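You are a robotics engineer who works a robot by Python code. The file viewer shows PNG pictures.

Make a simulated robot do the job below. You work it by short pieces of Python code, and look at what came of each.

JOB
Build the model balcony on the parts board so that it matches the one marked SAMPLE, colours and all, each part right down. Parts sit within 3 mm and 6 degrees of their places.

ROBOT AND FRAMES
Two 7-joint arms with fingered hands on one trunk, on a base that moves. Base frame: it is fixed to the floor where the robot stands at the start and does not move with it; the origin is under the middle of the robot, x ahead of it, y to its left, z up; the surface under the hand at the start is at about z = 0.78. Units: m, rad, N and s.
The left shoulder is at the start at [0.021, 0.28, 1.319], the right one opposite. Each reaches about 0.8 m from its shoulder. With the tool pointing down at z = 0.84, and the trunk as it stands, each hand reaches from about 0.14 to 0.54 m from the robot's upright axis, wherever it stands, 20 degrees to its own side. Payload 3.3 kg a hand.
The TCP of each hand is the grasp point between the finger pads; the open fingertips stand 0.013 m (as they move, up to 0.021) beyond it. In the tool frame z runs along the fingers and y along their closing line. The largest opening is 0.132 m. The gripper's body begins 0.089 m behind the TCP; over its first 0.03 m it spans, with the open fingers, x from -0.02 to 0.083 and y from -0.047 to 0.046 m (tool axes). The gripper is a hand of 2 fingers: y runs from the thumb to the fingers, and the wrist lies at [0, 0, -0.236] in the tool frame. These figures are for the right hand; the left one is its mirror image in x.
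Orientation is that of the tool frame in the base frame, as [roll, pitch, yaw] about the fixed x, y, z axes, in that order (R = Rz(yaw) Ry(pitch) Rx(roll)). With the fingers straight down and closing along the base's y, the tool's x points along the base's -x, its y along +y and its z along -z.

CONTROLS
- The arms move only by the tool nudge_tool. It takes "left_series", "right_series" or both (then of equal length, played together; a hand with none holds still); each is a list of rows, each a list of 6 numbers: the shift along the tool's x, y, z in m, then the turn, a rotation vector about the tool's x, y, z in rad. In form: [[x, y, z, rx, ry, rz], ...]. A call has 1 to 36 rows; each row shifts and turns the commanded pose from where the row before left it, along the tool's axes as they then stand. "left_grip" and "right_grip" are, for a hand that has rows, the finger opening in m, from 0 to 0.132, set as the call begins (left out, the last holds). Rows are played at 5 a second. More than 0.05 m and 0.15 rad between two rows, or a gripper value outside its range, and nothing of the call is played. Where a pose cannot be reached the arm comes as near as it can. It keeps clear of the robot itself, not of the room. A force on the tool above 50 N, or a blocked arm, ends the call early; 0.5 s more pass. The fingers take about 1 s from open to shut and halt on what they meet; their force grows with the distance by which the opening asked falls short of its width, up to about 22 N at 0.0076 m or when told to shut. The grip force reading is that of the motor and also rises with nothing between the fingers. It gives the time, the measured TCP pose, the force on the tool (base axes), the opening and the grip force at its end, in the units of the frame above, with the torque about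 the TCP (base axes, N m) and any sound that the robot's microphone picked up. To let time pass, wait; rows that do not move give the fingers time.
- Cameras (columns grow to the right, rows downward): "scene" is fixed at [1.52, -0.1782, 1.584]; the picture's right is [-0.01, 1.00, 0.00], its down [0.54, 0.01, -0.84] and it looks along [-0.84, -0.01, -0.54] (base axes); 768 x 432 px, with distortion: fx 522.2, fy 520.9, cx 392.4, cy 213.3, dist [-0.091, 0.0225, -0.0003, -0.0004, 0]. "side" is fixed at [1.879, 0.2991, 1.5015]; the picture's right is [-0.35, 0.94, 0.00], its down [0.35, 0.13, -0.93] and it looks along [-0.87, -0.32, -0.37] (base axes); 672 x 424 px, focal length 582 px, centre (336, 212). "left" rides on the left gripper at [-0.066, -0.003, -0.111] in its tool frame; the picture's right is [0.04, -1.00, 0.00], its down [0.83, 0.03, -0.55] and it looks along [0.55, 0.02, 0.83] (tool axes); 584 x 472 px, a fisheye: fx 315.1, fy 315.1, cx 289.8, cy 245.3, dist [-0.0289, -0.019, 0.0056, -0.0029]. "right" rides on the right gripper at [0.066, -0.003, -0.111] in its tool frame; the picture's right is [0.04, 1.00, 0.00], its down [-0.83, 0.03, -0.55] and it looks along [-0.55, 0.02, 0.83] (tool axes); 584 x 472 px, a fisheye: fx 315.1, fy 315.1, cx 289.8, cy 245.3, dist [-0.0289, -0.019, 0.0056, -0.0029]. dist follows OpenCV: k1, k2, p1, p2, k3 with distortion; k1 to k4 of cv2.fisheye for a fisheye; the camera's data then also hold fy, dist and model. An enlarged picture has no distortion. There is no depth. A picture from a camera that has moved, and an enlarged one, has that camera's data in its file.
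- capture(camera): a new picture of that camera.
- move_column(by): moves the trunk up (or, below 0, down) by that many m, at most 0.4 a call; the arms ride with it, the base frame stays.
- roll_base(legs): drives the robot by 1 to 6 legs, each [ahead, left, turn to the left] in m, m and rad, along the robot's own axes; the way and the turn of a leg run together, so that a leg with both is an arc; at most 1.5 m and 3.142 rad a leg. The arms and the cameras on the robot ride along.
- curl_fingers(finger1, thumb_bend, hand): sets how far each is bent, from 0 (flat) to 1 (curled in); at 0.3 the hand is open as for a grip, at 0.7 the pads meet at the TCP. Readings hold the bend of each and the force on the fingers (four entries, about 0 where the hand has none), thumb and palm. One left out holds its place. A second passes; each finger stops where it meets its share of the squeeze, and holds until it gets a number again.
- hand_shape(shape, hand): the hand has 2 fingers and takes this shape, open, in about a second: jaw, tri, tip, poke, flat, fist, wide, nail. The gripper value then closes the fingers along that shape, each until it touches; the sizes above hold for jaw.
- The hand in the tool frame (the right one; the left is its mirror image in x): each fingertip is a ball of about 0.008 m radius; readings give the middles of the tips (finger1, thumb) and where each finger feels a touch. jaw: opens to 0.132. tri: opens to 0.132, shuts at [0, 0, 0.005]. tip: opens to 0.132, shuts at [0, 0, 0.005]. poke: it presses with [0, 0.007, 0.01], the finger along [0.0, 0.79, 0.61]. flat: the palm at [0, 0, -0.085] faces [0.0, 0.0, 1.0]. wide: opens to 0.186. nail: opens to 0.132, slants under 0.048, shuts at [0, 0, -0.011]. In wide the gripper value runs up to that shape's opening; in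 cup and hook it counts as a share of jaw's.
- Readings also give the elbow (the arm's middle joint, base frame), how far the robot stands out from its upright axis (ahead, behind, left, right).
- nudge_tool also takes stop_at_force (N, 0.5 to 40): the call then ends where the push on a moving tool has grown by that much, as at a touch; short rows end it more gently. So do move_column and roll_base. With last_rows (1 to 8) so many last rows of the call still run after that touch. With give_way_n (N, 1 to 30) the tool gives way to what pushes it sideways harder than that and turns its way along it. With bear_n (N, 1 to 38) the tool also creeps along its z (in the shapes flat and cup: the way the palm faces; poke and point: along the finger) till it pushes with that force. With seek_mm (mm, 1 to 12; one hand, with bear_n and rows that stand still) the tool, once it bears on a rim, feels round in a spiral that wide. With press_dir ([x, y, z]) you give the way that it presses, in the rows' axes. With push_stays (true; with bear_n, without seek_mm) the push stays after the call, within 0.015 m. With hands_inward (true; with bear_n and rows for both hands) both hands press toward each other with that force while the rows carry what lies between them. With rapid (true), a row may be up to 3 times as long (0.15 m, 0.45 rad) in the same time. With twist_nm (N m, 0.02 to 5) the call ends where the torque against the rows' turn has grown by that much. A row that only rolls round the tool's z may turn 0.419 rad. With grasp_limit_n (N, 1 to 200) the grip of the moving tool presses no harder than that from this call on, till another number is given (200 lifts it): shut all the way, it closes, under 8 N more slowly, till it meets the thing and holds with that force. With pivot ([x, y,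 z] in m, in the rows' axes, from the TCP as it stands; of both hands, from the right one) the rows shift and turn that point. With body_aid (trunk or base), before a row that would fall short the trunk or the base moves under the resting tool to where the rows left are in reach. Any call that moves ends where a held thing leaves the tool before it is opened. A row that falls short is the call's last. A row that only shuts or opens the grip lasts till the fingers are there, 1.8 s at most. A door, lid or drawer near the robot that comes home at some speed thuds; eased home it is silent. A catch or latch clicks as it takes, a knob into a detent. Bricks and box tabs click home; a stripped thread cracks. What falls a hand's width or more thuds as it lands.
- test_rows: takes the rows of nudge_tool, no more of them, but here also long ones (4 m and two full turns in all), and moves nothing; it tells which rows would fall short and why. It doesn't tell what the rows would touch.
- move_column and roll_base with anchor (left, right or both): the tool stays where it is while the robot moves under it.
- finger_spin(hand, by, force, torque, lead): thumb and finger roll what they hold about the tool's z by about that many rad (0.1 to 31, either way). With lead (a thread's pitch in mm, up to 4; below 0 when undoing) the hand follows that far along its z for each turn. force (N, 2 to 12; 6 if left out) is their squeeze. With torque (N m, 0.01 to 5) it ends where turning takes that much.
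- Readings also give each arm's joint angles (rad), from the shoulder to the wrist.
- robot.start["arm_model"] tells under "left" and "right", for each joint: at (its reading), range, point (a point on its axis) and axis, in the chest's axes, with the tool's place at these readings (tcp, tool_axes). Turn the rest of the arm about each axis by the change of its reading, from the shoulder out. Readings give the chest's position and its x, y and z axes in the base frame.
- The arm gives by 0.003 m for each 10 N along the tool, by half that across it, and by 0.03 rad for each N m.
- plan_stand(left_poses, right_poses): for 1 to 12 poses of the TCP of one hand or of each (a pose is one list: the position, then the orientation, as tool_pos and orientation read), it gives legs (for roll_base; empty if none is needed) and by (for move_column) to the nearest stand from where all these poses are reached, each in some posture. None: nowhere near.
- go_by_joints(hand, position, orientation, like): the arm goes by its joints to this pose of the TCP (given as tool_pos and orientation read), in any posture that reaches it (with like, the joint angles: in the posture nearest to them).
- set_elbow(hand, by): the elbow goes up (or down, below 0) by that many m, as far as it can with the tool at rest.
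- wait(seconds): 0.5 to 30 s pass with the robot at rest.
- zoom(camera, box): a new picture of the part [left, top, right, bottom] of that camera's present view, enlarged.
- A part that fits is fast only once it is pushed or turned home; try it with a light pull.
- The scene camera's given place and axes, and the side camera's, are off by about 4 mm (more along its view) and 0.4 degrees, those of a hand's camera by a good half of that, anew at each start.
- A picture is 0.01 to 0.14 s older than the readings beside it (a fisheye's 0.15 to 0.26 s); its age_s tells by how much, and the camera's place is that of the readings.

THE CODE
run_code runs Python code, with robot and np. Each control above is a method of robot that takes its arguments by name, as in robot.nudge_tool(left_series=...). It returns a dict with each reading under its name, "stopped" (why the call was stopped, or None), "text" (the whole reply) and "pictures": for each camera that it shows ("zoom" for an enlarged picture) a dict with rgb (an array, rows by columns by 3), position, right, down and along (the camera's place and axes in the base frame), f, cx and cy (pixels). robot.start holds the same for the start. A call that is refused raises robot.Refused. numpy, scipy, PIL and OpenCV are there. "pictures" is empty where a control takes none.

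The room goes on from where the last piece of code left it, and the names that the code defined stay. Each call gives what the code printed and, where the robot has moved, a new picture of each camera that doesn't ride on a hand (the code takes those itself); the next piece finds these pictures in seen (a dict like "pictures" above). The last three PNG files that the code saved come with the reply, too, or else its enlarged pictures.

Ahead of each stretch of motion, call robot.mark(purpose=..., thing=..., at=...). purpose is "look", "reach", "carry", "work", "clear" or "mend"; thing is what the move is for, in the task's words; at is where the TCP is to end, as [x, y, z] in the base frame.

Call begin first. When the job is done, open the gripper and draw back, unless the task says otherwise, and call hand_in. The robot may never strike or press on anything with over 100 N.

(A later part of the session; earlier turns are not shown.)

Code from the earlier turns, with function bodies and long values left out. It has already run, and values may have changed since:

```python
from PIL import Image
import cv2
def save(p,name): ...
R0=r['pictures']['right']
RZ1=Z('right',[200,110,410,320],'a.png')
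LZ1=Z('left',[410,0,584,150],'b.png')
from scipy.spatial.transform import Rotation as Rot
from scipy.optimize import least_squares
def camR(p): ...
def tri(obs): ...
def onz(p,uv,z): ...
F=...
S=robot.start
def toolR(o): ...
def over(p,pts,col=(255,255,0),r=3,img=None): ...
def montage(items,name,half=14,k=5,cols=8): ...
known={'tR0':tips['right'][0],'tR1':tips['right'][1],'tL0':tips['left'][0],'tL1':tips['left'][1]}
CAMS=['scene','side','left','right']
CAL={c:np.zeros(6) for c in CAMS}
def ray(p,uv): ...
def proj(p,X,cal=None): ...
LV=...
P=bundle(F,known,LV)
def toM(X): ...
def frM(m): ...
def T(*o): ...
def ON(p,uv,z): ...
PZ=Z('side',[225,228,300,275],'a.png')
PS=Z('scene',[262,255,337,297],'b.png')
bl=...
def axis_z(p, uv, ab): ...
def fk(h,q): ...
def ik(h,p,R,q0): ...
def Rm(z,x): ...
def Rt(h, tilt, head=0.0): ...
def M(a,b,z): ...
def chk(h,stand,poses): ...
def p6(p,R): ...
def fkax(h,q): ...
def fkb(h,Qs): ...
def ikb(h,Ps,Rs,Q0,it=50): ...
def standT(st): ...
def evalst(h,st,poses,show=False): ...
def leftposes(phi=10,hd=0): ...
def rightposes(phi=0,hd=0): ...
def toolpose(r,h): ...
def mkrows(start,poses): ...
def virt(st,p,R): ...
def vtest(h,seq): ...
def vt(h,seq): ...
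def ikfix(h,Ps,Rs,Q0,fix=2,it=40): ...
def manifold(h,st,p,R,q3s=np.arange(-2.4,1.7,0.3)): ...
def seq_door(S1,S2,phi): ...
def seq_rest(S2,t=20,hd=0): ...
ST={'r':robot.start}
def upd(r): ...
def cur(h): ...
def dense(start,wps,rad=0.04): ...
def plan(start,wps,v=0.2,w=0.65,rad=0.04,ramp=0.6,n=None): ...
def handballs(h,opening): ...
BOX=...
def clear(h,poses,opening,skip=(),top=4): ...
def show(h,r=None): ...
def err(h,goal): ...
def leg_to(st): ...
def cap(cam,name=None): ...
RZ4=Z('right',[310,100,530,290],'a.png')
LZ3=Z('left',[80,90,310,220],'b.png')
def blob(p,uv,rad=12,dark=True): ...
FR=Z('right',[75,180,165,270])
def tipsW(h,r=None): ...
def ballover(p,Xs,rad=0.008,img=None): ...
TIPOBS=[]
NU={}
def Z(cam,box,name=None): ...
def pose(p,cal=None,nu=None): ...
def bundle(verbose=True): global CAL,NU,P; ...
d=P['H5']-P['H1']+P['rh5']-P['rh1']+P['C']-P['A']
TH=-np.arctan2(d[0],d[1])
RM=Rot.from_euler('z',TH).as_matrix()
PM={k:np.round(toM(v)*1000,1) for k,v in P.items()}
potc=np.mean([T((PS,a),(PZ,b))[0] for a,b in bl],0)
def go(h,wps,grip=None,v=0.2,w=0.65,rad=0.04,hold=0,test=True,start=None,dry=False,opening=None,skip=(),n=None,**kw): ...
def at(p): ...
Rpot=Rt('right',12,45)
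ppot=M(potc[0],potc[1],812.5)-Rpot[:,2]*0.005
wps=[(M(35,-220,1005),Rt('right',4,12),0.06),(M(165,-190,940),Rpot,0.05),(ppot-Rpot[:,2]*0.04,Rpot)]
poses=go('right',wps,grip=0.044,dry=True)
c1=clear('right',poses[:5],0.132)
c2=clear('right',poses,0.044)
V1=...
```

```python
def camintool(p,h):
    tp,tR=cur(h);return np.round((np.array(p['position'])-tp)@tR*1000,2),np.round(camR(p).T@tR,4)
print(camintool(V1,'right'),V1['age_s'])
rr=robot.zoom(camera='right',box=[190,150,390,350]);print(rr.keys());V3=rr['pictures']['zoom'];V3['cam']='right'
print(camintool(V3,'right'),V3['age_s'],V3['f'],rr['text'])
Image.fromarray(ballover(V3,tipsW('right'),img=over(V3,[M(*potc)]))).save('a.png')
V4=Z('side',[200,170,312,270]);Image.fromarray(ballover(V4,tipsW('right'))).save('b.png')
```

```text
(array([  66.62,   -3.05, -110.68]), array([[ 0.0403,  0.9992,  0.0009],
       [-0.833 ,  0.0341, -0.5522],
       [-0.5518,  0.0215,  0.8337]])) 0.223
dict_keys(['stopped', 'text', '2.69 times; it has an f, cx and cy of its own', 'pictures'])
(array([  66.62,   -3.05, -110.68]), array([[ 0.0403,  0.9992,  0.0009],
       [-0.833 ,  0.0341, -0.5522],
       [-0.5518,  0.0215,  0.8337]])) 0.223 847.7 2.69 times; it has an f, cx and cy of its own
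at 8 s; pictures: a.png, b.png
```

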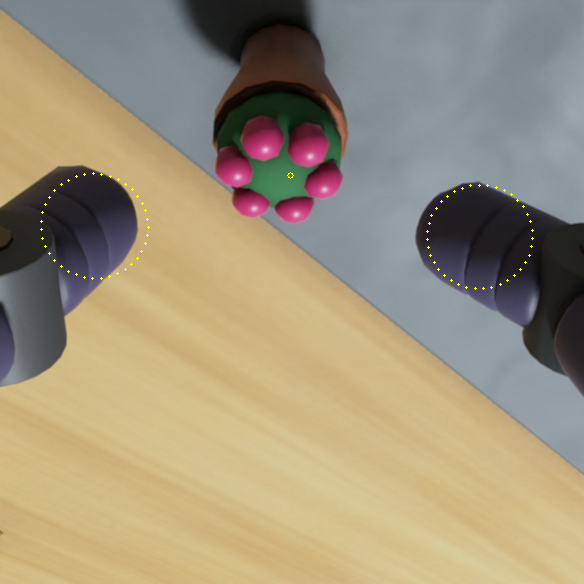

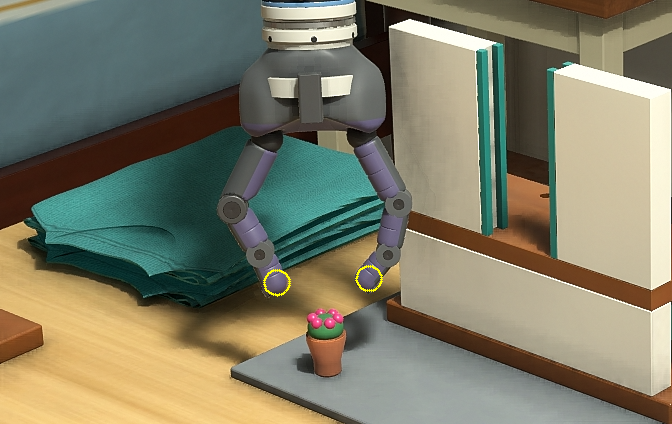

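```python
def projF(p,X):
    o,R=pose(p);q=(np.asarray(X)-o)@R;r=np.hypot(q[...,0],q[...,1]);t=np.arctan2(r,q[...,2]);k=p['dist']
    td=t*(1+k[0]*t**2+k[1]*t**4+k[2]*t**6+k[3]*t**8)
    return np.stack([q[...,0]/r*td*p['f']+p['cx'],q[...,1]/r*td*p['fy']+p['cy']],-1)
def undist(p,f,cx,cy,size=(584,584)):
    u,v=np.meshgrid(np.arange(size[0]),np.arange(size[1]));x=(u-cx)/f;y=(v-cy)/f;r=np.hypot(x,y)+1e-12;t=np.arctan(r);k=p['dist']
    td=t*(1+k[0]*t**2+k[1]*t**4+k[2]*t**6+k[3]*t**8)
    return cv2.remap(p['rgb'],(x/r*td*p['f']+p['cx']).astype('f4'),(y/r*td*p['fy']+p['cy']).astype('f4'),cv2.INTER_CUBIC)
C1=cap('right');print({k:v for k,v in C1.items() if k!='rgb'});print({k:v for k,v in V3.items() if k!='rgb'})
U=undist(C1,V3['f'],V3['cx'],V3['cy'])
V5=Z('right',[250,170,330,250])
Image.fromarray(np.hstack([ballover(V3,tipsW('right'),img=over(V3,[M(*potc)],img=U)),over(V5,[M(*potc)])])).save('a.png')
print(cv2.phaseCorrelate(U.mean(2),V3['rgb'].mean(2)))
print(CAL,NU.keys(),V3.get('stop'))
```

```text
{'position': array([ 0.509 , -0.4604,  0.9487]), 'right': array([-0.4833,  0.8754, -0.011 ]), 'down': array([0.6075, 0.3444, 0.7158]), 'along': array([ 0.6303,  0.3393, -0.6982]), 'f': 315.1, 'cx': 289.8, 'cy': 245.3, 'fy': 315.1, 'dist': array([-0.0289, -0.019 ,  0.0056, -0.0029]), 'model': 'fisheye', 'age_s': 0.223, 'cam': 'right'}
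{'position': array([ 0.509 , -0.4604,  0.9487]), 'right': array([-0.4833,  0.8754, -0.011 ]), 'down': array([0.6075, 0.3444, 0.7158]), 'along': array([ 0.6303,  0.3393, -0.6982]), 'f': 847.7, 'cx': 291.1, 'cy': 277.0, 'age_s': 0.223, 'cam': 'right', '_R': array([[-0.4833,  0.6075,  0.6304],
       [ 0.8754,  0.3444,  0.3393],
       [-0.011 ,  0.7158, -0.6982]])}
((0.23998483069289023, 0.1677259645755953), 0.5223857966850752)
{'scene': array([ 0.0017, -0.0007, -0.0041, -0.0092, -0.0059, -0.0078]), 'side': array([ 0.0038,  0.0008, -0.0055, -0.0008,  0.0017,  0.0017]), 'left': array([-0.0003, -0.0003,  0.0013,  0.0012, -0.0011, -0.0021]), 'right': array([ 0.0005, -0.001 ,  0.0019, -0.0005,  0.0002, -0.0019])} dict_keys([('left', 0.0), ('left', 4.0), ('right', 0.0), ('right', 4.0)]) None
at 8 s; pictures: a.png
```

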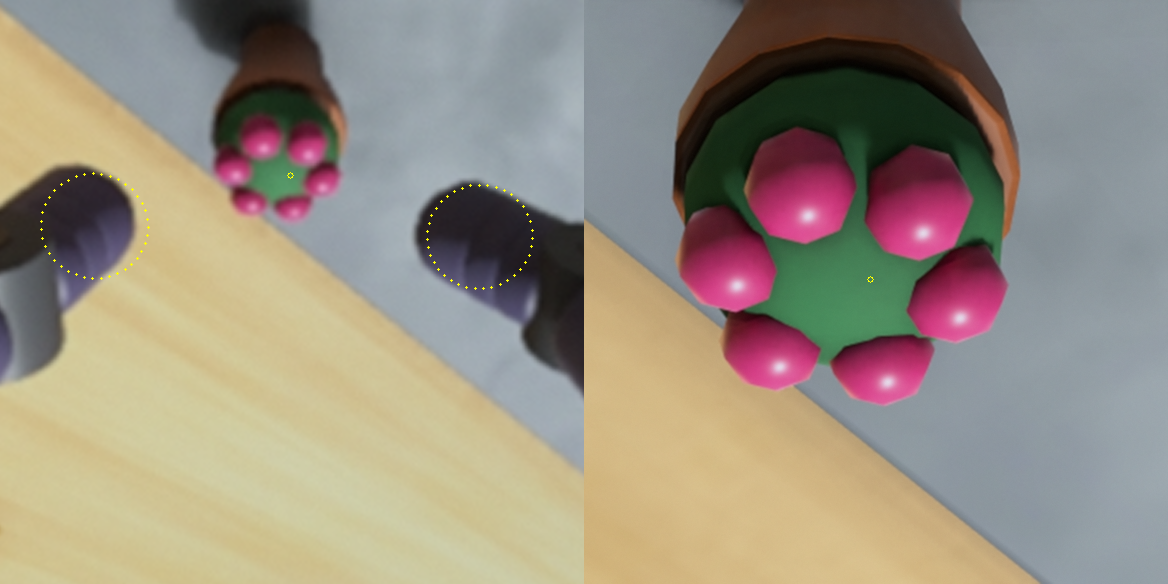

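```python
for p,X,uv in TIPOBS:
    o,R=pose(p,None,{});q=(X-o)@R;print(p['cam'],p['f'],p['cx'],p['cy'],q*1000,q[:2]/q[2]*p['f']+[p['cx'],p['cy']]-uv)
for X in tipsW('right'):
    o,R=pose(V3);print((X-o)@R*1000)
tp,tR=np.array([0.3935,-0.399,1.0069]),toolR([-3.14,0.0,2.813]);print((np.array(FR['position'])-tp)@tR*1000,camR(FR).T@tR)
tp,tR=toolpose(S,'right');print((np.array(R0['position'])-tp)@tR*1000,camR(R0).T@tR)
print(ST['r']['text'])
```

```text
left 1472.0 1121.1 350.7 [-72.217   -5.0743 134.6811] [3.0974 1.2805]
left 1356.0 -573.3 402.3 [ 76.3606 -10.8785 132.4391] [-5.2423  0.0098]
right 1358.8 1156.2 402.3 [-76.4782  -9.6657 129.748 ] [-4.9033  2.5136]
right 1438.0 -553.4 349.6 [ 72.0828  -4.5081 133.5996] [0.8198 2.6507]
[ 29.0926  -6.2805 131.3691]
[-30.1804  -7.8586 130.3285]
[  67.2538   -1.554  -110.9977] [[ 0.0402  0.9992 -0.0012]
 [-0.8324  0.0328 -0.5532]
 [-0.5527  0.0232  0.833 ]]
[  66.7106   -2.4731 -112.0348] [[ 0.0412  0.9992  0.0006]
 [-0.8327  0.0346 -0.5527]
 [-0.5522  0.0223  0.8334]]
clock: 7.6
left_tool_pos: [0.5567, -0.0568, 1.0696]
left_orientation: [3.14, 0.001, 2.814]
left_ft_force: [-1.1, -0.6, 0.4]
left_torque: [0.02, 0.01, -0.01]
left_gripper_width: 0.1318
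left_grasp_force: 0.1
left_shape: jaw
left_bend: [0.3, 0.3]
left_finger forces: [0.0, 0.0, 0.1, 0.0, 0.1, 0.0]
left_fingertips: [[0.0002, 0.0741, 0.0048], [-0.0001, -0.0746, 0.0063]]
left_joint angles: [2.281, -0.119, -2.065, 1.33, -1.189, 0.799, -1.716]
left_elbow: [0.4683, 0.1314, 1.3885]
right_tool_pos: [0.5868, -0.4181, 0.8546]
right_orientation: [-3.14, 0.213, -2.676]
right_ft_force: [0.5, -0.3, -0.7]
right_torque: [0.04, 0.01, 0.04]
right_gripper_width: 0.0436
right_grasp_force: 0.1
right_shape: jaw
right_bend: [0.57, 0.57]
right_finger forces: [0.0, 0.1, 0.0, 0.0, 0.1, 0.1]
right_fingertips: [[0.0003, 0.0292, 0.0045], [-0.0003, -0.0301, 0.0044]]
right_joint angles: [1.641, 0.351, -2.161, 0.922, -0.89, 0.403, -0.059]
right_elbow: [0.33, -0.4334, 1.2155]
right joints allow a turn about the tool's z of: [3.84, -3.142]
trunk travel left (down, up): [-0.5, 0.261]
robot x, y, heading: [0.155, 0.0061, -0.323]
stands out: [0.594, 0.306, 0.35, 0.421]
chest position: [0.1618, 0.0156, 1.2169]
chest axes: [[0.9465, -0.3223, -0.0183], [0.3222, 0.9466, -0.0101], [0.0206, 0.0037, 0.9998]]
at 8 s; pictures: none, as the robot has not moved
```

```python
READ={0.0:{h:toolpose(S,h) for h in('left','right')},
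4.0:{'left':(np.array([0.5552,-0.0577,1.0703]),toolR([3.14,0.001,2.814])),'right':(np.array([0.3935,-0.399,1.0069]),toolR([-3.14,0.0,2.813]))}}
READ[7.6]={h:cur(h) for h in('left','right')}
CL=cap('left');CL['stop']=7.6
samples=[]
for p in (RZ1,RZ4,V1,LZ1,LZ3,CL):
    tp,tR=READ[p['stop']][p['cam']];o=(np.array(p['position'])-tp)@tR;R=tR.T@camR(p);print(p['cam'],o*1000,R.T.ravel())
    if p['cam']=='left': o=o*[-1,1,1]
    samples.append(o)
on=np.mean(samples,0);print(on)
def nomR(rows):
    U,_,Vt=np.linalg.svd(np.array(rows).T);return U@Vt
NOM={'right':(np.array([0.0664,-0.0027,-0.1111]),Rot.from_matrix([READ[p['stop']]['right'][1].T@camR(p) for p in (RZ1,RZ4,V1)]).mean().as_matrix()),
'left':(np.array([-0.0664,-0.0027,-0.1111]),Rot.from_matrix([READ[p['stop']]['left'][1].T@camR(p) for p in (LZ1,LZ3,CL)]).mean().as_matrix())}
print(NOM)
```

```text
right [  66.7106   -2.4731 -112.0348] [ 0.0412  0.9992  0.0006 -0.8327  0.0346 -0.5527 -0.5522  0.0223  0.8334]
right [  67.2538   -1.554  -110.9977] [ 0.0402  0.9992 -0.0012 -0.8324  0.0328 -0.5532 -0.5527  0.0232  0.833 ]
right [  66.617    -3.0452 -110.679 ] [ 0.0403  0.9992  0.0009 -0.833   0.0341 -0.5522 -0.5518  0.0215  0.8337]
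left [ -64.8569   -2.4177 -111.9643] [ 0.0391 -0.9992 -0.0013  0.834   0.0333 -0.5507  0.5503  0.0205  0.8347]
left [ -67.3512   -1.2637 -111.5349] [ 0.04   -0.9992 -0.0009  0.8332  0.0339 -0.552   0.5516  0.0213  0.8339]
left [ -66.504    -2.5029 -110.9377] [ 0.042  -0.9991 -0.0029  0.832   0.0366 -0.5536  0.5532  0.0208  0.8328]
[ 0.0665 -0.0022 -0.1114]
{'right': (array([ 0.0664, -0.0027, -0.1111]), array([[ 0.0406, -0.8327, -0.5523],
       [ 0.9992,  0.0339,  0.0223],
       [ 0.0001, -0.5527,  0.8334]])), 'left': (array([-0.0664, -0.0027, -0.1111]), array([[ 0.0404,  0.8331,  0.5517],
       [-0.9992,  0.0346,  0.0209],
       [-0.0017, -0.5521,  0.8338]]))}
at 8 s; pictures: none, as the robot has not moved
```

```python
def upd(r):
    ST['r']=r;READ[r['clock']]={h:toolpose(r,h) for h in('left','right')}
    if r.get('stopped'): print('STOPPED:',r['stopped'])
    return r
def cap(cam,name=None):
    p=robot.capture(camera=cam)['pictures'][cam];p['cam']=cam;p['stop']=ST['r']['clock']
    if name: save(p,name)
    return p
def base_pose(p):
    if '_B' not in p:
        o,R=np.array(p['position']),camR(p)
        if p['cam'] in NOM:
            tp,tR=READ[p['stop']][p['cam']];no,nR=NOM[p['cam']]
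            o=0.5*(o+tp+tR@no);R=Rot.from_matrix([R,tR@nR]).mean().as_matrix()
        p['_B']=(o,R)
    return p['_B']
def pose(p,cal=None,nu=None):
    cal=CAL if cal is None else cal;nu=NU if nu is None else nu
    o,R=base_pose(p);c=cal[p['cam']];o=o+R@c[:3];Rr=R@Rot.from_rotvec(c[3:]).as_matrix()
    n=nu.get((p['cam'],p.get('stop')))
    if n is not None: o=o+n[:3];Rr=Rot.from_rotvec(n[3:]).as_matrix()@Rr
    return o,Rr
def handeye(h,cal=None):
    c=(CAL if cal is None else cal)[h];no,nR=NOM[h];return no+nR@c[:3],nR@Rot.from_rotvec(c[3:]).as_matrix()
def projT(p,Xt,cal=None):
    o,R=handeye(p['cam'],cal);q=(np.asarray(Xt)-o)@R;return q[...,:2]/q[...,2:]*p['f']+[p['cx'],p['cy']]
def tool_from(p):
    o,R=pose(p);eo,eR=handeye(p['cam']);tR=R@eR.T;return o-tR@eo,tR
TT=[]
for p,X,uv in TIPOBS:
    t=[np.array(a) for a in S[p['cam']+'_fingertips']];tp,tR=READ[4.0][p['cam']]
    TT.append((p,min(t,key=lambda a:np.linalg.norm(tp+tR@a-X)),uv,5.0))
V3['stop']=7.6;V5['stop']=7.6
ft=[np.array(a) for a in ST['r']['right_fingertips']]
TT+=[(V3,ft[0],np.array([469.5,236.0]),2.5),(V3,ft[1],np.array([83.5,220.5]),2.5)]
for p in (PS,PZ): p.pop('_B',None)
blV=[(216,201),(335,203),(374,292),(143,259),(186,349),(298,366)]
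def bundle(verbose=False):
    global CAL,NU,P
    keys=list(F);X0=np.array([P[k] if k in P else tri(F[k])[0] for k in keys])
    pics={};ob=[]
    for i,k in enumerate(keys):
        for p,uv in F[k]:
            j=pics.setdefault(id(p),(len(pics),p))[0];ob.append((i,j,uv[0],uv[1],1.5 if k in known else p.get('sig',0.8)))
    pl=[p for j,p in sorted(pics.values(),key=lambda t:t[0])];ob=np.array(ob);I=ob[:,0].astype(int);J=ob[:,1].astype(int)
    fs=np.array([[p['f'],p['cx'],p['cy']] for p in pl])
    nk=sorted({(p['cam'],p['stop']) for p in pl if p['cam'] in('left','right')});n0=24+6*len(nk)
    def unpack(x): return {c:x[6*i:6*i+6] for i,c in enumerate(CAMS)},{k:x[24+6*i:30+6*i] for i,k in enumerate(nk)},x[n0:].reshape(-1,3)
    def res(x):
        cal,nu,X=unpack(x);r=[]
        for c in CAMS:
            s=1 if c in('scene','side') else 0.55
            r+=[cal[c][:3]/(np.array([.004,.004,.006])*s),cal[c][3:]/(np.radians(.4)*s)]
        for k in nk: r+=[nu[k][:3]/0.0004,nu[k][3:]/0.0008]
        ps=[pose(p,cal,nu) for p in pl];os_=np.array([a for a,b in ps]);Rs=np.array([b for a,b in ps])
        q=np.einsum('ni,nij->nj',X[I]-os_[J],Rs[J]);u=q[:,:2]/q[:,2:]*fs[J,:1]+fs[J,1:]
        r.append(((u-ob[:,2:4])/ob[:,4:]).ravel())
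        for k in known: r.append((X[keys.index(k)]-known[k])/0.0007)
        for p,Xt,uv,sg in TT: r.append((projT(p,Xt,cal)-uv)/sg)
        for g in LV:
            zs=np.array([X[keys.index(k),2] for k in g]);r.append((zs-zs.mean())/0.0002)
        return np.concatenate(r)
    x0=np.concatenate([CAL[c] for c in CAMS]+[NU.get(k,np.zeros(6)) for k in nk]+[X0.ravel()])
    s=least_squares(res,x0,loss='soft_l1',f_scale=2,x_scale=0.001,max_nfev=15)
    CAL,nu,X=unpack(s.x);NU.update(nu);P=dict(zip(keys,X))
    for c in CAMS: print(c,CAL[c][:3]*1000,np.degrees(CAL[c][3:]))
    for k in nk: print(k,np.round(NU[k][:3]*1000,2),np.round(NU[k][3:]*1000,2))
    print([np.round(projT(p,Xt)-uv,1).tolist() for p,Xt,uv,sg in TT])
    for k in keys:
        if verbose or k in('H1','H3','H5','ring','pot','d1','d3','bY','P1','A','C'): print(k,np.round(toM(P[k])*1000,1),[round(float(np.linalg.norm(proj(p,P[k])-uv)),1) for p,uv in F[k]])
V5['sig']=4.0
F['pot']=[(PS,tuple(np.mean([a for a,b in bl],0))),(PZ,tuple(np.mean([b for a,b in bl],0))),(V5,(259,271))]
bundle()
```

```text
scene [ 1.7347 -0.7815 -5.1943] [-0.548  -0.3292 -0.4066]
side [ 3.1919  1.1994 -6.2355] [-0.0432  0.1235  0.1307]
left [-1.6951 -0.7836  0.6547] [ 0.0778 -0.0844 -0.0501]
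right [ 1.8325 -1.4019  1.5571] [-0.101  -0.04   -0.0721]
('left', 0.0) [ 0.18 -0.18 -0.04] [-0.01 -0.32  0.34]
('left', 4.0) [-0.04 -0.06  0.14] [-0.07  0.26 -0.31]
('right', 0.0) [-0.29 -0.08 -0.07] [ 0.1   0.12 -0.11]
('right', 4.0) [ 0.06 -0.17 -0.13] [-0.29  0.01 -0.01]
('right', 7.6) [-0.07  0.3   0.05] [0.15 0.01 0.11]
[[0.3, 2.6], [-5.3, -1.8], [-2.6, -1.9], [2.9, -1.5], [-1.9, -1.2], [1.7, 4.1]]
A [  76.7 -109.5 1003.3] [0.7, 0.8, 0.5]
C [  76.9  110.1 1003.2] [1.7, 1.0, 1.7, 1.5, 1.6]
H5 [  0.3  90.8 877.3] [1.7, 0.4, 0.6, 0.4, 0.3, 0.5]
H1 [  0.1 -89.7 877.3] [0.2, 0.5, 0.1, 0.5]
H3 [  0.2   0.4 877.3] [0.1, 0.4, 0.2, 0.5]
ring [-42.2 -84.6 811. ] [0.8, 0.3, 0.3, 1.0]
P1 [122.7 185.4 935.2] [0.5, 0.7, 0.7, 1.4]
bY [  2.5 345.5 856. ] [0.3, 0.7, 0.4, 0.2]
d1 [-101.9  459.5  803.3] [0.7, 1.6, 1.8, 0.4, 0.9]
d3 [ 22.7 522.7 803.3] [0.6, 0.6, 1.2, 0.7]
pot [155.8 -99.9 826.2] [0.3, 0.2, 2.1]
at 8 s; pictures: none, as the robot has not moved
```

```python
def handballs(h,opening):
    t=opening/2+0.008;B=[]
    dj=np.interp(opening,[0,0.044,0.132],[0.0235,0.042,0.072]);kn=np.interp(opening,[0,0.044,0.132],[0.046,0.053,0.0605])
    for sg in(1,-1):
        pts=[np.array([0.031,-0.094]),np.array([kn,-0.046]),np.array([dj,-0.0135]),np.array([t,0.005])]
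        for a,b,r in((pts[0],pts[1],0.0108),(pts[1],pts[2],0.0098),(pts[2],pts[3],0.0085)):
            for f in np.linspace(0,1,5): q=a+(b-a)*f;B.append([0,sg*q[0],q[1],r])
    for y in(-0.024,0,0.024):
        for z in(-0.111,-0.128): B.append([0,y,z,0.024])
    for z in(-0.15,-0.175,-0.2): B.append([0,0,z,0.034])
    B.append([0,0,-0.236,0.052])
    for x in(0.03,0.05,0.07): B.append([x,0,-0.115,0.016])
    B=np.array(B)
    if h=='left': B[:,0]*=-1
    return B
true=tool_from(V5);print(toM(true[0])*1000)
ppot=M(155.8,-99.9,811)-Rpot@np.array([0,-0.0004,0.0045])
go('right',[(ppot,Rpot)],start=true,v=0.07,test=False)
r=upd(robot.nudge_tool(right_series=[[0]*6],right_grip=0.0,grasp_limit_n=8));show('right');print(r['right_finger forces'],r['right_fingertips'])
W1=Z('right',[210,150,370,310]);W2=Z('side',[200,180,312,280]);W3=Z('scene',[235,225,363,307])
def tipsT(h): return [np.array(t) for t in ST['r'][h+'_fingertips']]
def tipsP(p):
    tp,tR=tool_from(p);return [tp+tR@t for t in tipsT(p['cam'])]
Image.fromarray(ballover(W1,tipsP(W1),img=over(W1,[P['pot']]))).save('a.png');save(W2,'b.png');save(W3,'c.png')
```

```text
[ 149.4751 -105.7738  854.4062]
6 rows; clear [('wallA', 12.4), ('board', 16.0), ('deck', 20.2), ('walllow', 20.2)]
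right t 9.4 M [ 154.7 -101.1  814.5] z [ 0.14   0.144 -0.98 ] y [-0.708  0.706  0.003] F [-0.4, -0.6, 0.1] w 0.0436 gf 0.0 q [1.529, 0.258, -2.206, 0.733, -0.829, 0.461, -0.086]
err mm [-0.16 -0.78 -0.9 ] deg [-0.2   0.4   0.11]
right t 11.1 M [ 154.8 -100.9  814.4] z [ 0.141  0.143 -0.98 ] y [-0.708  0.706  0.002] F [0.6, 0.1, 0.3] w 0.0212 gf 7.4 q [1.529, 0.258, -2.206, 0.733, -0.829, 0.461, -0.086]
[6.9, 0.0, 0.0, 0.0, 6.8, 0.0] [[0.0001, 0.0184, 0.0041], [0.0007, -0.0165, 0.0033]]
at 11 s; pictures: scene, side, a.png, b.png, c.png
```

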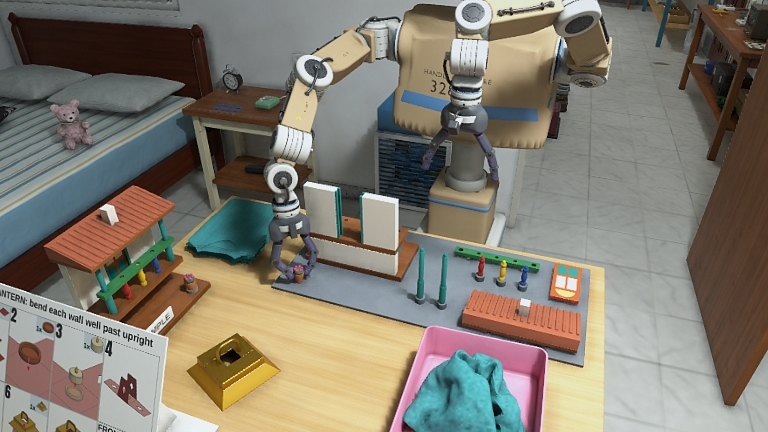

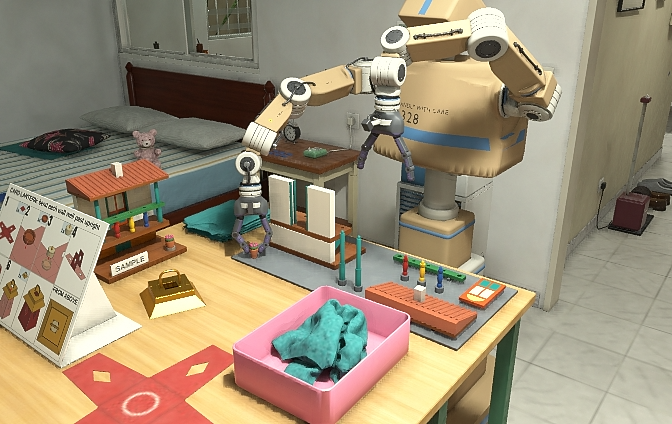

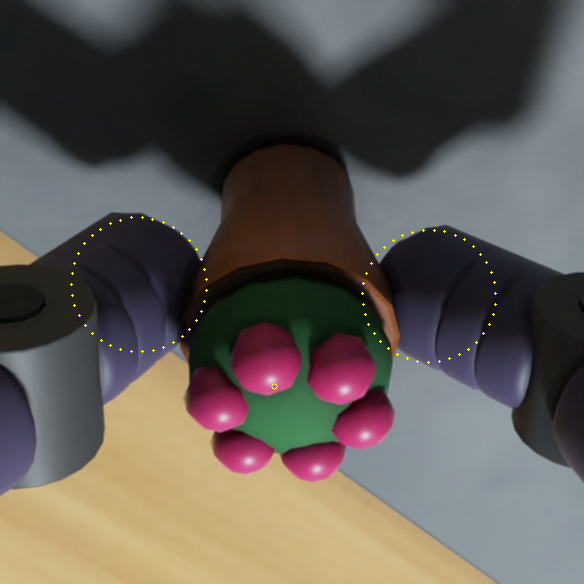

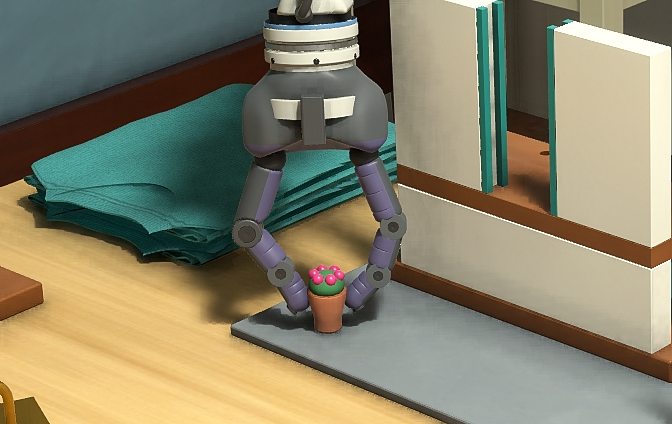

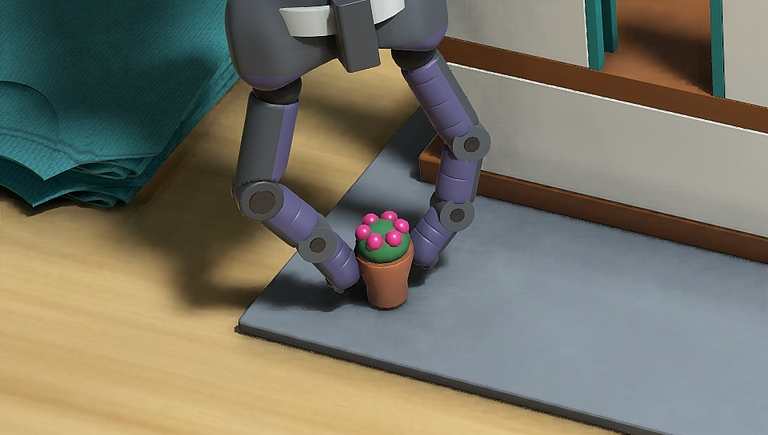

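```python
tp,tR=tool_from(W1);print(toM(tp)*1000)
def fitcirc(p,uvs,z,r=None):
    X=np.array([toM(onz(p,uv,z))[:2] for uv in uvs])*1000
    s=least_squares(lambda c:np.linalg.norm(X-c[:2],axis=1)-(c[2] if r is None else r),[*X.mean(0),r or 5]) 
    return s.x,np.round(s.fun,2)
b0=onz(W1,(287,143),0.7865);print('base near edge',toM(b0)*1000)
print(T((W3,(382.5,228)),(W2,(326.5,274)),(W1,(290.5,407))))
potT=tR.T@(M(*(toM(b0)[:2]*1000+9*np.array([0.707,0.707])),786.5)-tp);print('pot base in tool',potT*1000)
Rring=Rt('right',12,7)
ring=toM(P['ring'])*1000
pr=M(ring[0],ring[1],818)-Rring@potT
wps=[(tp+np.array([0,0,0.03])+RM@[0.004,-0.008,0],Rpot,0.02),(M(135,-185,865),Rt('right',12,38),0.05),(M(-35,-185,870),Rt('right',12,12),0.05),(pr+np.array([0,0,0.018])+RM@[-0.008,-0.01,0],Rring,0.015),(pr,Rring)]
poses=go('right',wps,start=(tp,tR),dry=True,opening=0.024)
```

```text
[ 154.9301 -100.7899  814.93  ]
base near edge [ 151.6651 -102.9239  786.5   ]
(array([155.6, -98.2, 828.2]), [0.3, 0.3, 0.5])
pot base in tool [ 0.6399  0.7684 28.892 ]
13 rows; clear [('wallA', 17.3), ('board', 18.7), ('deck', 23.0), ('ring', 23.4)]
at 11 s; pictures: scene, side
```

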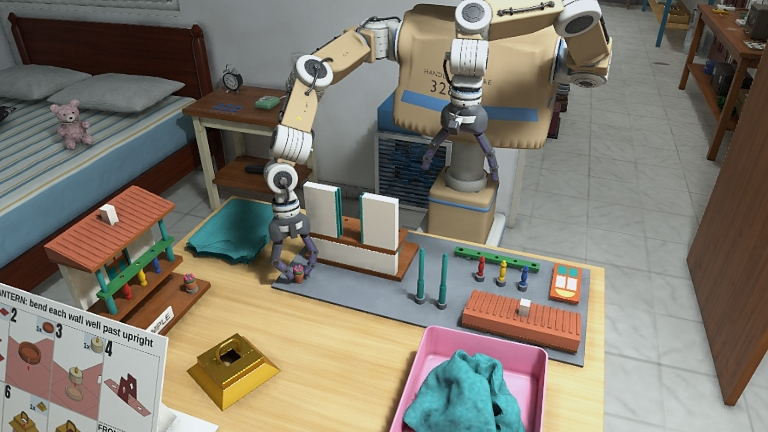

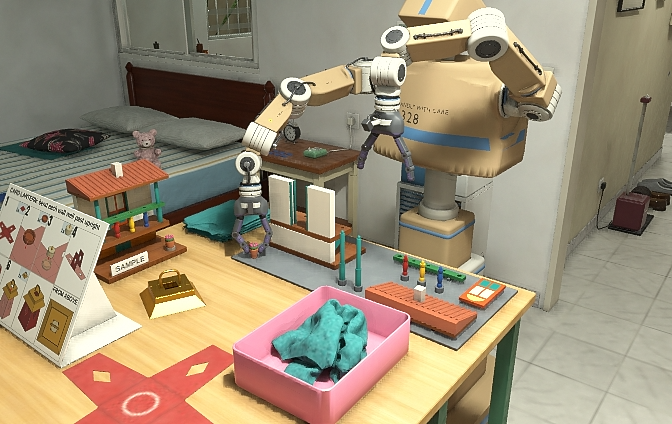

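```python
b0=onz(W1,(287,143),0.7883);potT=tR.T@(M(*(toM(b0)[:2]*1000+9*np.array([0.707,0.707])),788.3)-tp);print(potT*1000)
pr=M(ring[0],ring[1],817)-Rring@potT
wps[-2]=(pr+np.array([0,0,0.018])+RM@[-0.008,-0.01,0],Rring,0.015);wps[-1]=(pr,Rring)
robot.mark(purpose='carry',thing='flower pot',at=at(pr-np.array([0,0,0.014])))
go('right',wps,start=(tp,tR),opening=0.024,v=0.17,test=False)
X1=Z('right',[225,130,355,260]);X2=cap('right')
def circ(c,r,n=48): return [M(c[0]+r*np.cos(t),c[1]+r*np.sin(t),c[2]) for t in np.linspace(0,2*np.pi,n,endpoint=False)]
def dots(p,pts,col=(255,255,0),img=None):
    im=(p['rgb'] if img is None else img).copy()
    for X in pts:
        u=proj(p,X)
        if np.all(np.abs(u)<5000): cv2.circle(im,(int(round(u[0])),int(round(u[1]))),1,col,-1)
    return im
tp,tR=tool_from(X1);pb=toM(tp+tR@potT)*1000;print('pot base',pb,'ring',ring)
im=dots(X1,circ(ring,14)+circ(ring,9.6));im=dots(X1,circ(pb,9),(0,255,255),im);Image.fromarray(np.hstack([X1['rgb'],im])).save('a.png');save(X2,'b.png')
X3=Z('left',[460,125,550,205],'c.png')
```

```text
[ 1.4871  0.7438 26.8806]
14 rows; clear [('wallA', 17.1), ('board', 18.4), ('ring', 20.7), ('deck', 22.2)]
right t 14.2 M [-45.6 -86.  842.7] z [ 0.207  0.028 -0.978] y [-0.118  0.993  0.004] F [-0.8, 0.6, -0.2] w 0.0207 gf 7.7 q [1.625, 0.691, -2.005, 2.115, -1.117, -0.38, 1.237]
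err mm [ 0.65 -0.16 -0.9 ] deg [ 0.2  -0.01 -0.22]
pot base [-42.4032 -84.2599 816.6138] ring [-42.2123 -84.611  810.9637]
at 14 s; pictures: scene, side, a.png, b.png, c.png
```

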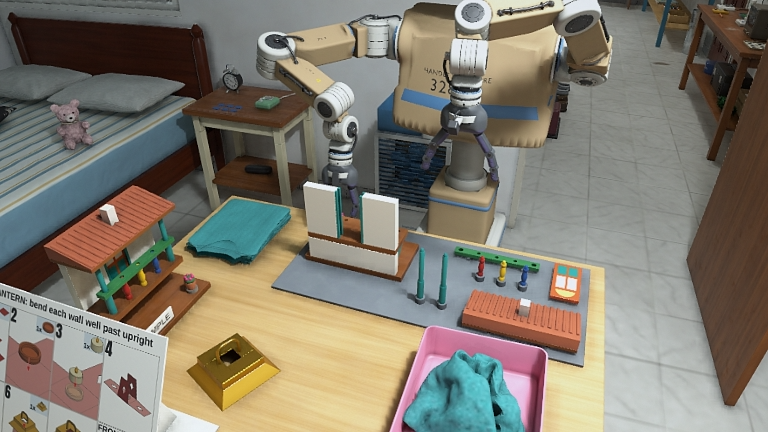

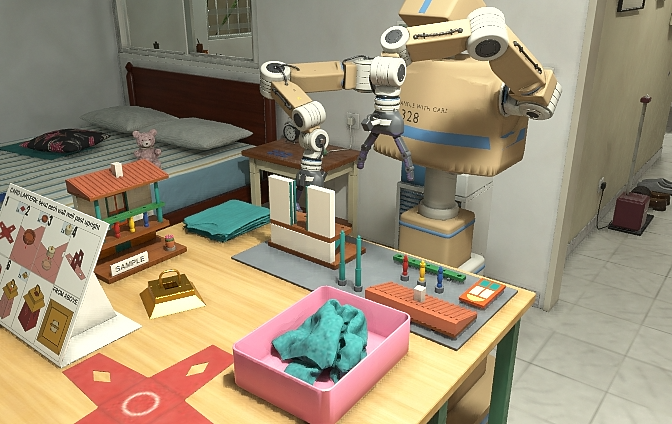

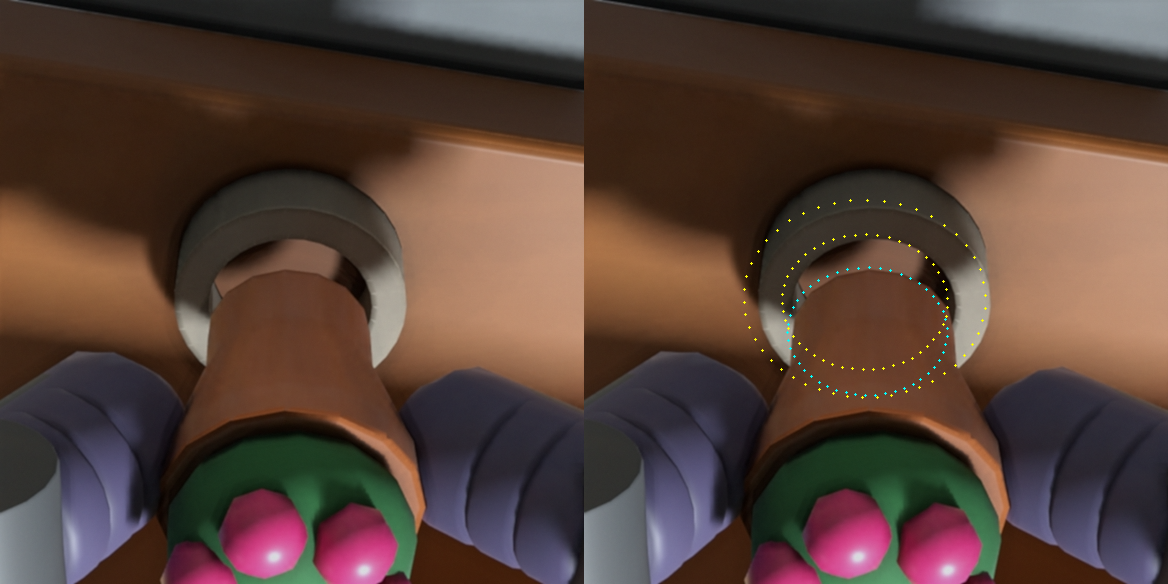

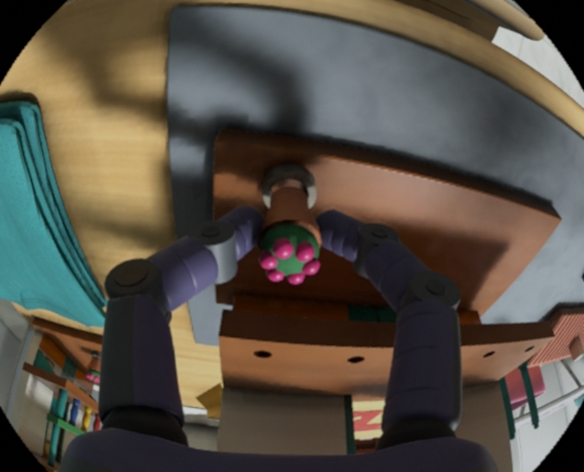

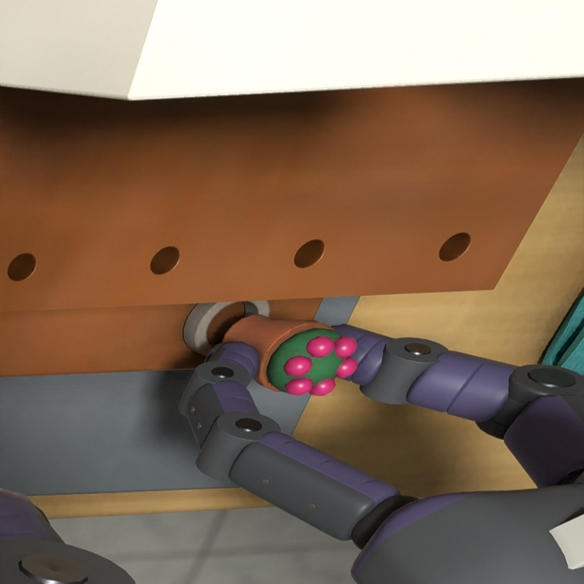

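```python
im=dots(X3,circ(ring,13.3)+circ(ring,9.6));im=dots(X3,circ(pb,9),(0,255,255),im);Image.fromarray(im).save('a.png')
def rel(h,dM,n=4,dR=None,**kw):
    # shift by dM (mm, model axes) in n rows
    p,R=cur(h);d=R.T@(RM@np.array(dM,float))/1000/n
    w=np.zeros(3) if dR is None else R.T@(RM@np.radians(dR))/n
    hold=kw.pop('hold',0)
    r=upd(robot.nudge_tool(**{h+'_series':[[float(v) for v in list(d)+list(w)]]*n+[[0.0]*6]*hold},**kw));show(h);return r
p0=cur('right')[0]
r=rel('right',[0.2,0.3,-14.5],n=6,stop_at_force=2.5);print(r['text'][:400]);print((cur('right')[0]-p0)@RM*1000)
X4=Z('right',[225,130,355,260],'b.png');X5=Z('left',[460,125,550,205],'c.png')
```

```text
STOPPED: stopped in row 5 (right hand): the force on the tool changed by as much as was asked; the commanded pose now lies on the row's line, as far along as the tool got
right t 15.7 M [-45.1 -86.4 837.6] z [ 0.207  0.032 -0.978] y [-0.119  0.993  0.007] F [-0.3, -0.1, -0.6] w 0.0202 gf 7.8 q [1.623, 0.686, -2.035, 2.098, -1.08, -0.387, 1.218]
clock: 15.7
left_tool_pos: [0.5569, -0.0571, 1.0697]
left_orientation: [3.14, 0.001, 2.814]
left_ft_force: [-0.2, 0.1, -0.4]
left_torque: [0.01, 0.02, -0.03]
left_gripper_width: 0.1318
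left_grasp_force: 0.0
left_shape: jaw
left_bend: [0.3, 0.3]
left_finger forces: [0.0, 0.0, 0.0, 0.1, 0.1, 0.0]
left_fingertips: [[0.0002, 0.0741, 0.0048], [-0.0001, -0.0746, 0.0063]]
left_joint angles: [2.272, -0.11
[ 0.4429 -0.3793 -5.1   ]
at 16 s; pictures: scene, side, a.png, b.png, c.png
```

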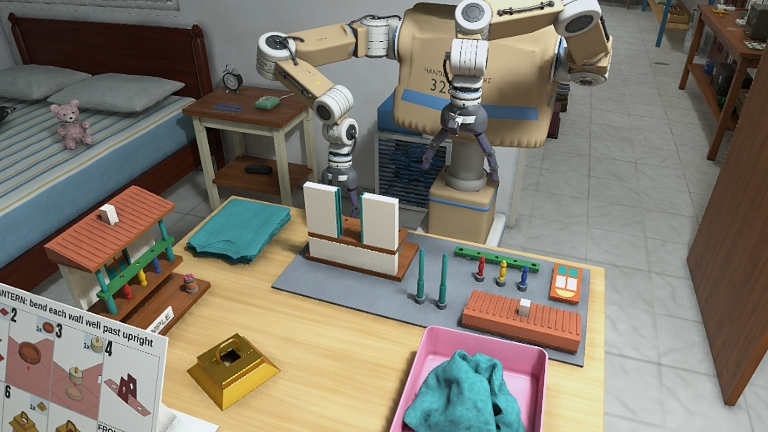

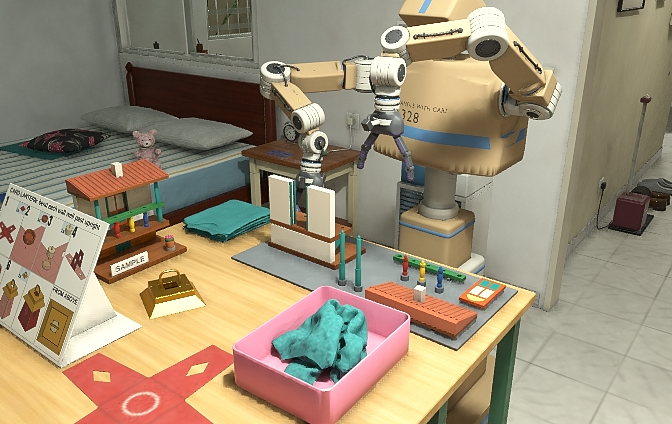

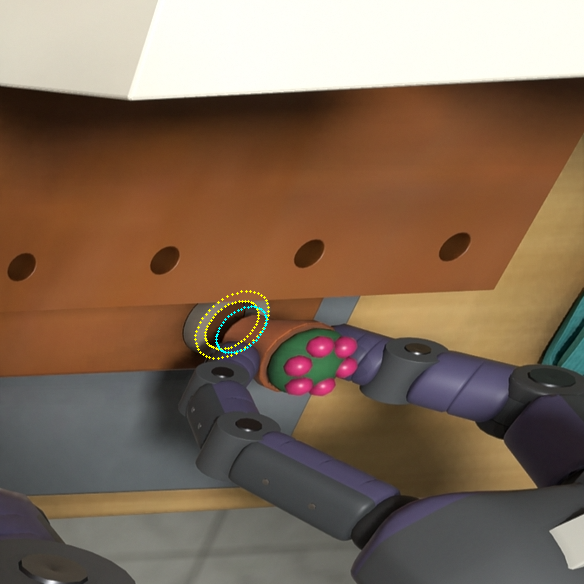

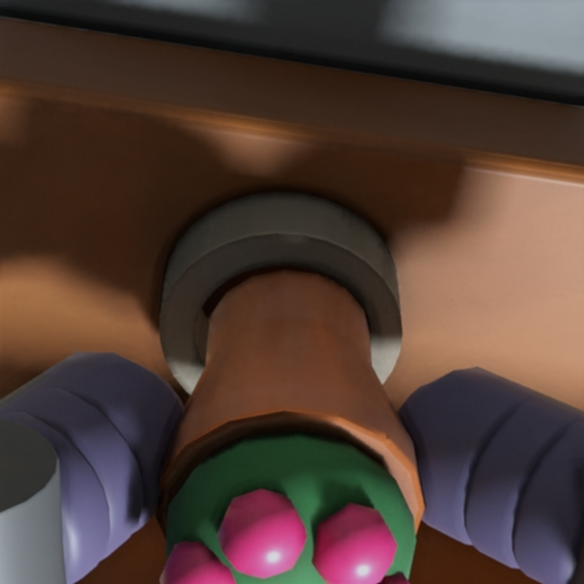

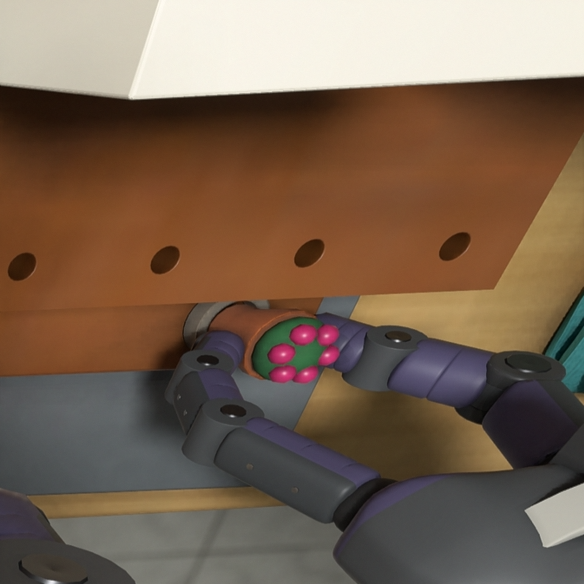

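```python
def relpath(h,steps,**kw):
    # steps: list of shifts (mm, model axes), one row each
    p,R=cur(h);rows=[[float(v) for v in R.T@(RM@np.array(d,float))/1000]+[0.0]*3 for d in steps]
    r=upd(robot.nudge_tool(**{h+'_series':rows},**kw));show(h);print('moved',np.round((cur(h)[0]-p)@RM*1000,1));return r
r=relpath('right',[[0.2,-0.9,0],[0,0,-1],[0,0,-2],[0,0,-2],[0,0,-2],[0,0,-1.5],[0,0,-1]],stop_at_force=2.5)
X4=Z('right',[225,130,355,260],'b.png');X5=Z('left',[460,125,550,205],'c.png')
```

```text
STOPPED: stopped in row 7 (right hand): the force on the tool changed by as much as was asked; the commanded pose now lies on the row's line, as far along as the tool got
right t 17.8 M [-43.7 -86.3 830.5] z [ 0.208  0.03  -0.978] y [-0.118  0.993  0.005] F [0.0, -0.6, -0.4] w 0.0202 gf 7.4 q [1.602, 0.684, -2.04, 2.08, -1.065, -0.403, 1.199]
moved [ 1.5  0.1 -7.1]
at 18 s; pictures: scene, side, b.png, c.png
```

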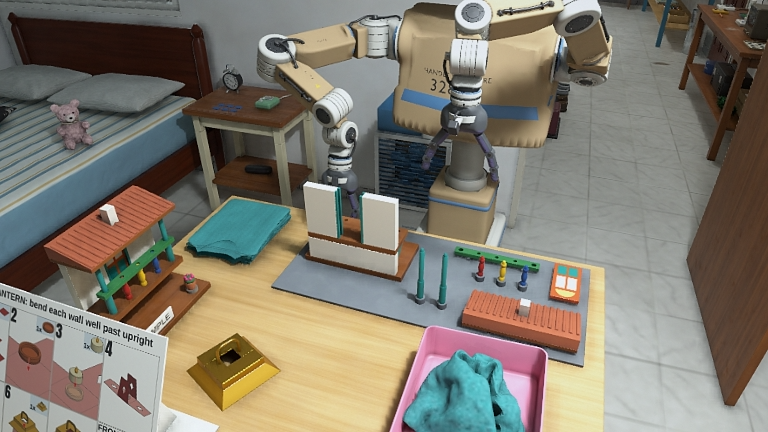

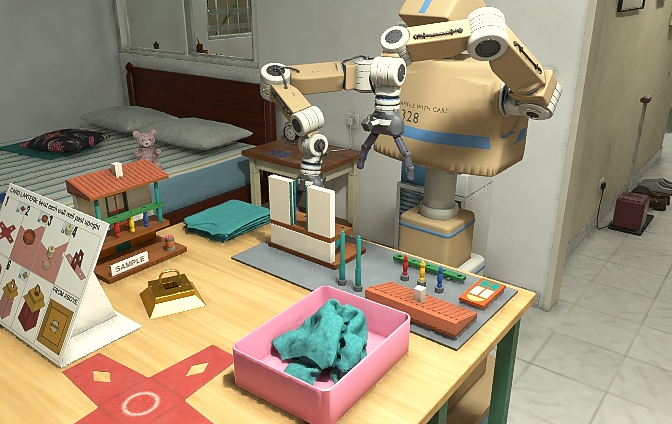

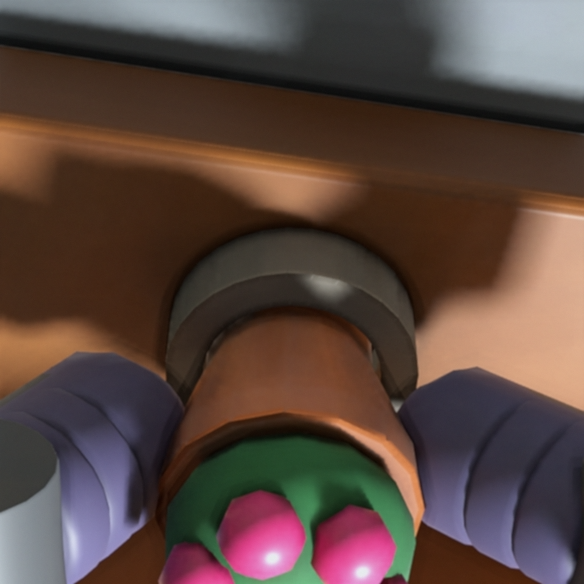

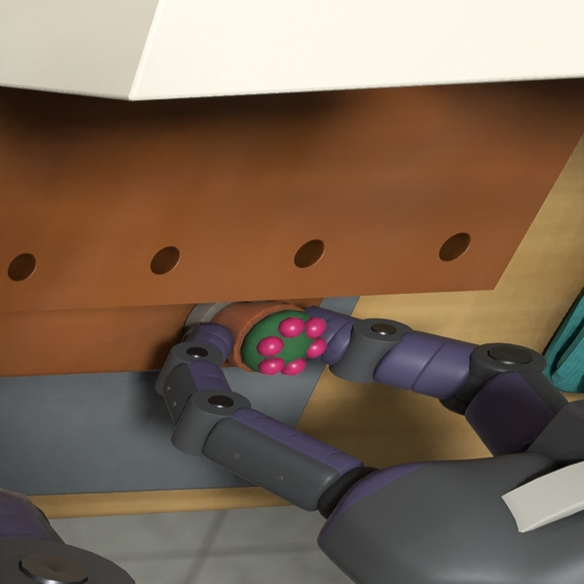

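```python
def go(h,wps,grip=None,v=0.2,w=0.65,rad=0.04,hold=0,pre=0,test=True,start=None,dry=False,opening=None,skip=(),n=None,minclear=None,**kw):
    st=start or cur(h);poses=plan(st,wps,v,w,rad,n=n);rows=[[0.0]*6]*pre+mkrows(st,poses)+[[0.0]*6]*hold
    op=opening if opening is not None else (grip if grip is not None else ST['r'][h+'_gripper_width'])
    c=clear(h,poses,op,skip);print(len(rows),'rows; clear',c)
    if minclear is not None and c[0][1]<minclear: print('TOO CLOSE, not run');return None
    if test:
        t=robot.test_rows(**{h+'_series':rows})['text'].split('\n')[0]
        if 'every row' not in t: print(t);return None
    if dry: return poses
    a={h+'_series':rows}
    if grip is not None: a[h+'_grip']=grip
    r=upd(robot.nudge_tool(**a,**kw));show(h);err(h,wps[-1]);return r
BOX['pot']=([-56,-99,803],[-28,-71,848])
p0,R0=cur('right');Rpark=Rt('right',38,70);ppark=M(-80,-45,930)
wps=[(p0+RM@[-0.012,0,0.06],R0,0.03),(ppark,Rpark)]
robot.mark(purpose='clear',thing='flower pot',at=at(ppark))
r=go('right',wps,grip=0.132,pre=2,minclear=8)
if r: cap('right','a.png');Z('left',[460,125,550,205],'b.png')
```

```text
15 rows; clear [('base', 18.1), ('deck', 18.6), ('board', 34.3), ('pot', 42.2)]
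right t 22.5 M [-81.2 -44.  928.3] z [ 0.211  0.579 -0.788] y [-0.94   0.342 -0.   ] F [-1.1, -0.7, -0.1] w 0.1317 gf 0.1 q [1.648, 1.257, -1.906, 2.327, -0.691, -0.028, -0.246]
err mm [-1.21  0.97 -1.7 ] deg [ 0.03 -0.04 -0.01]
at 22 s; pictures: scene, side, a.png, b.png
```

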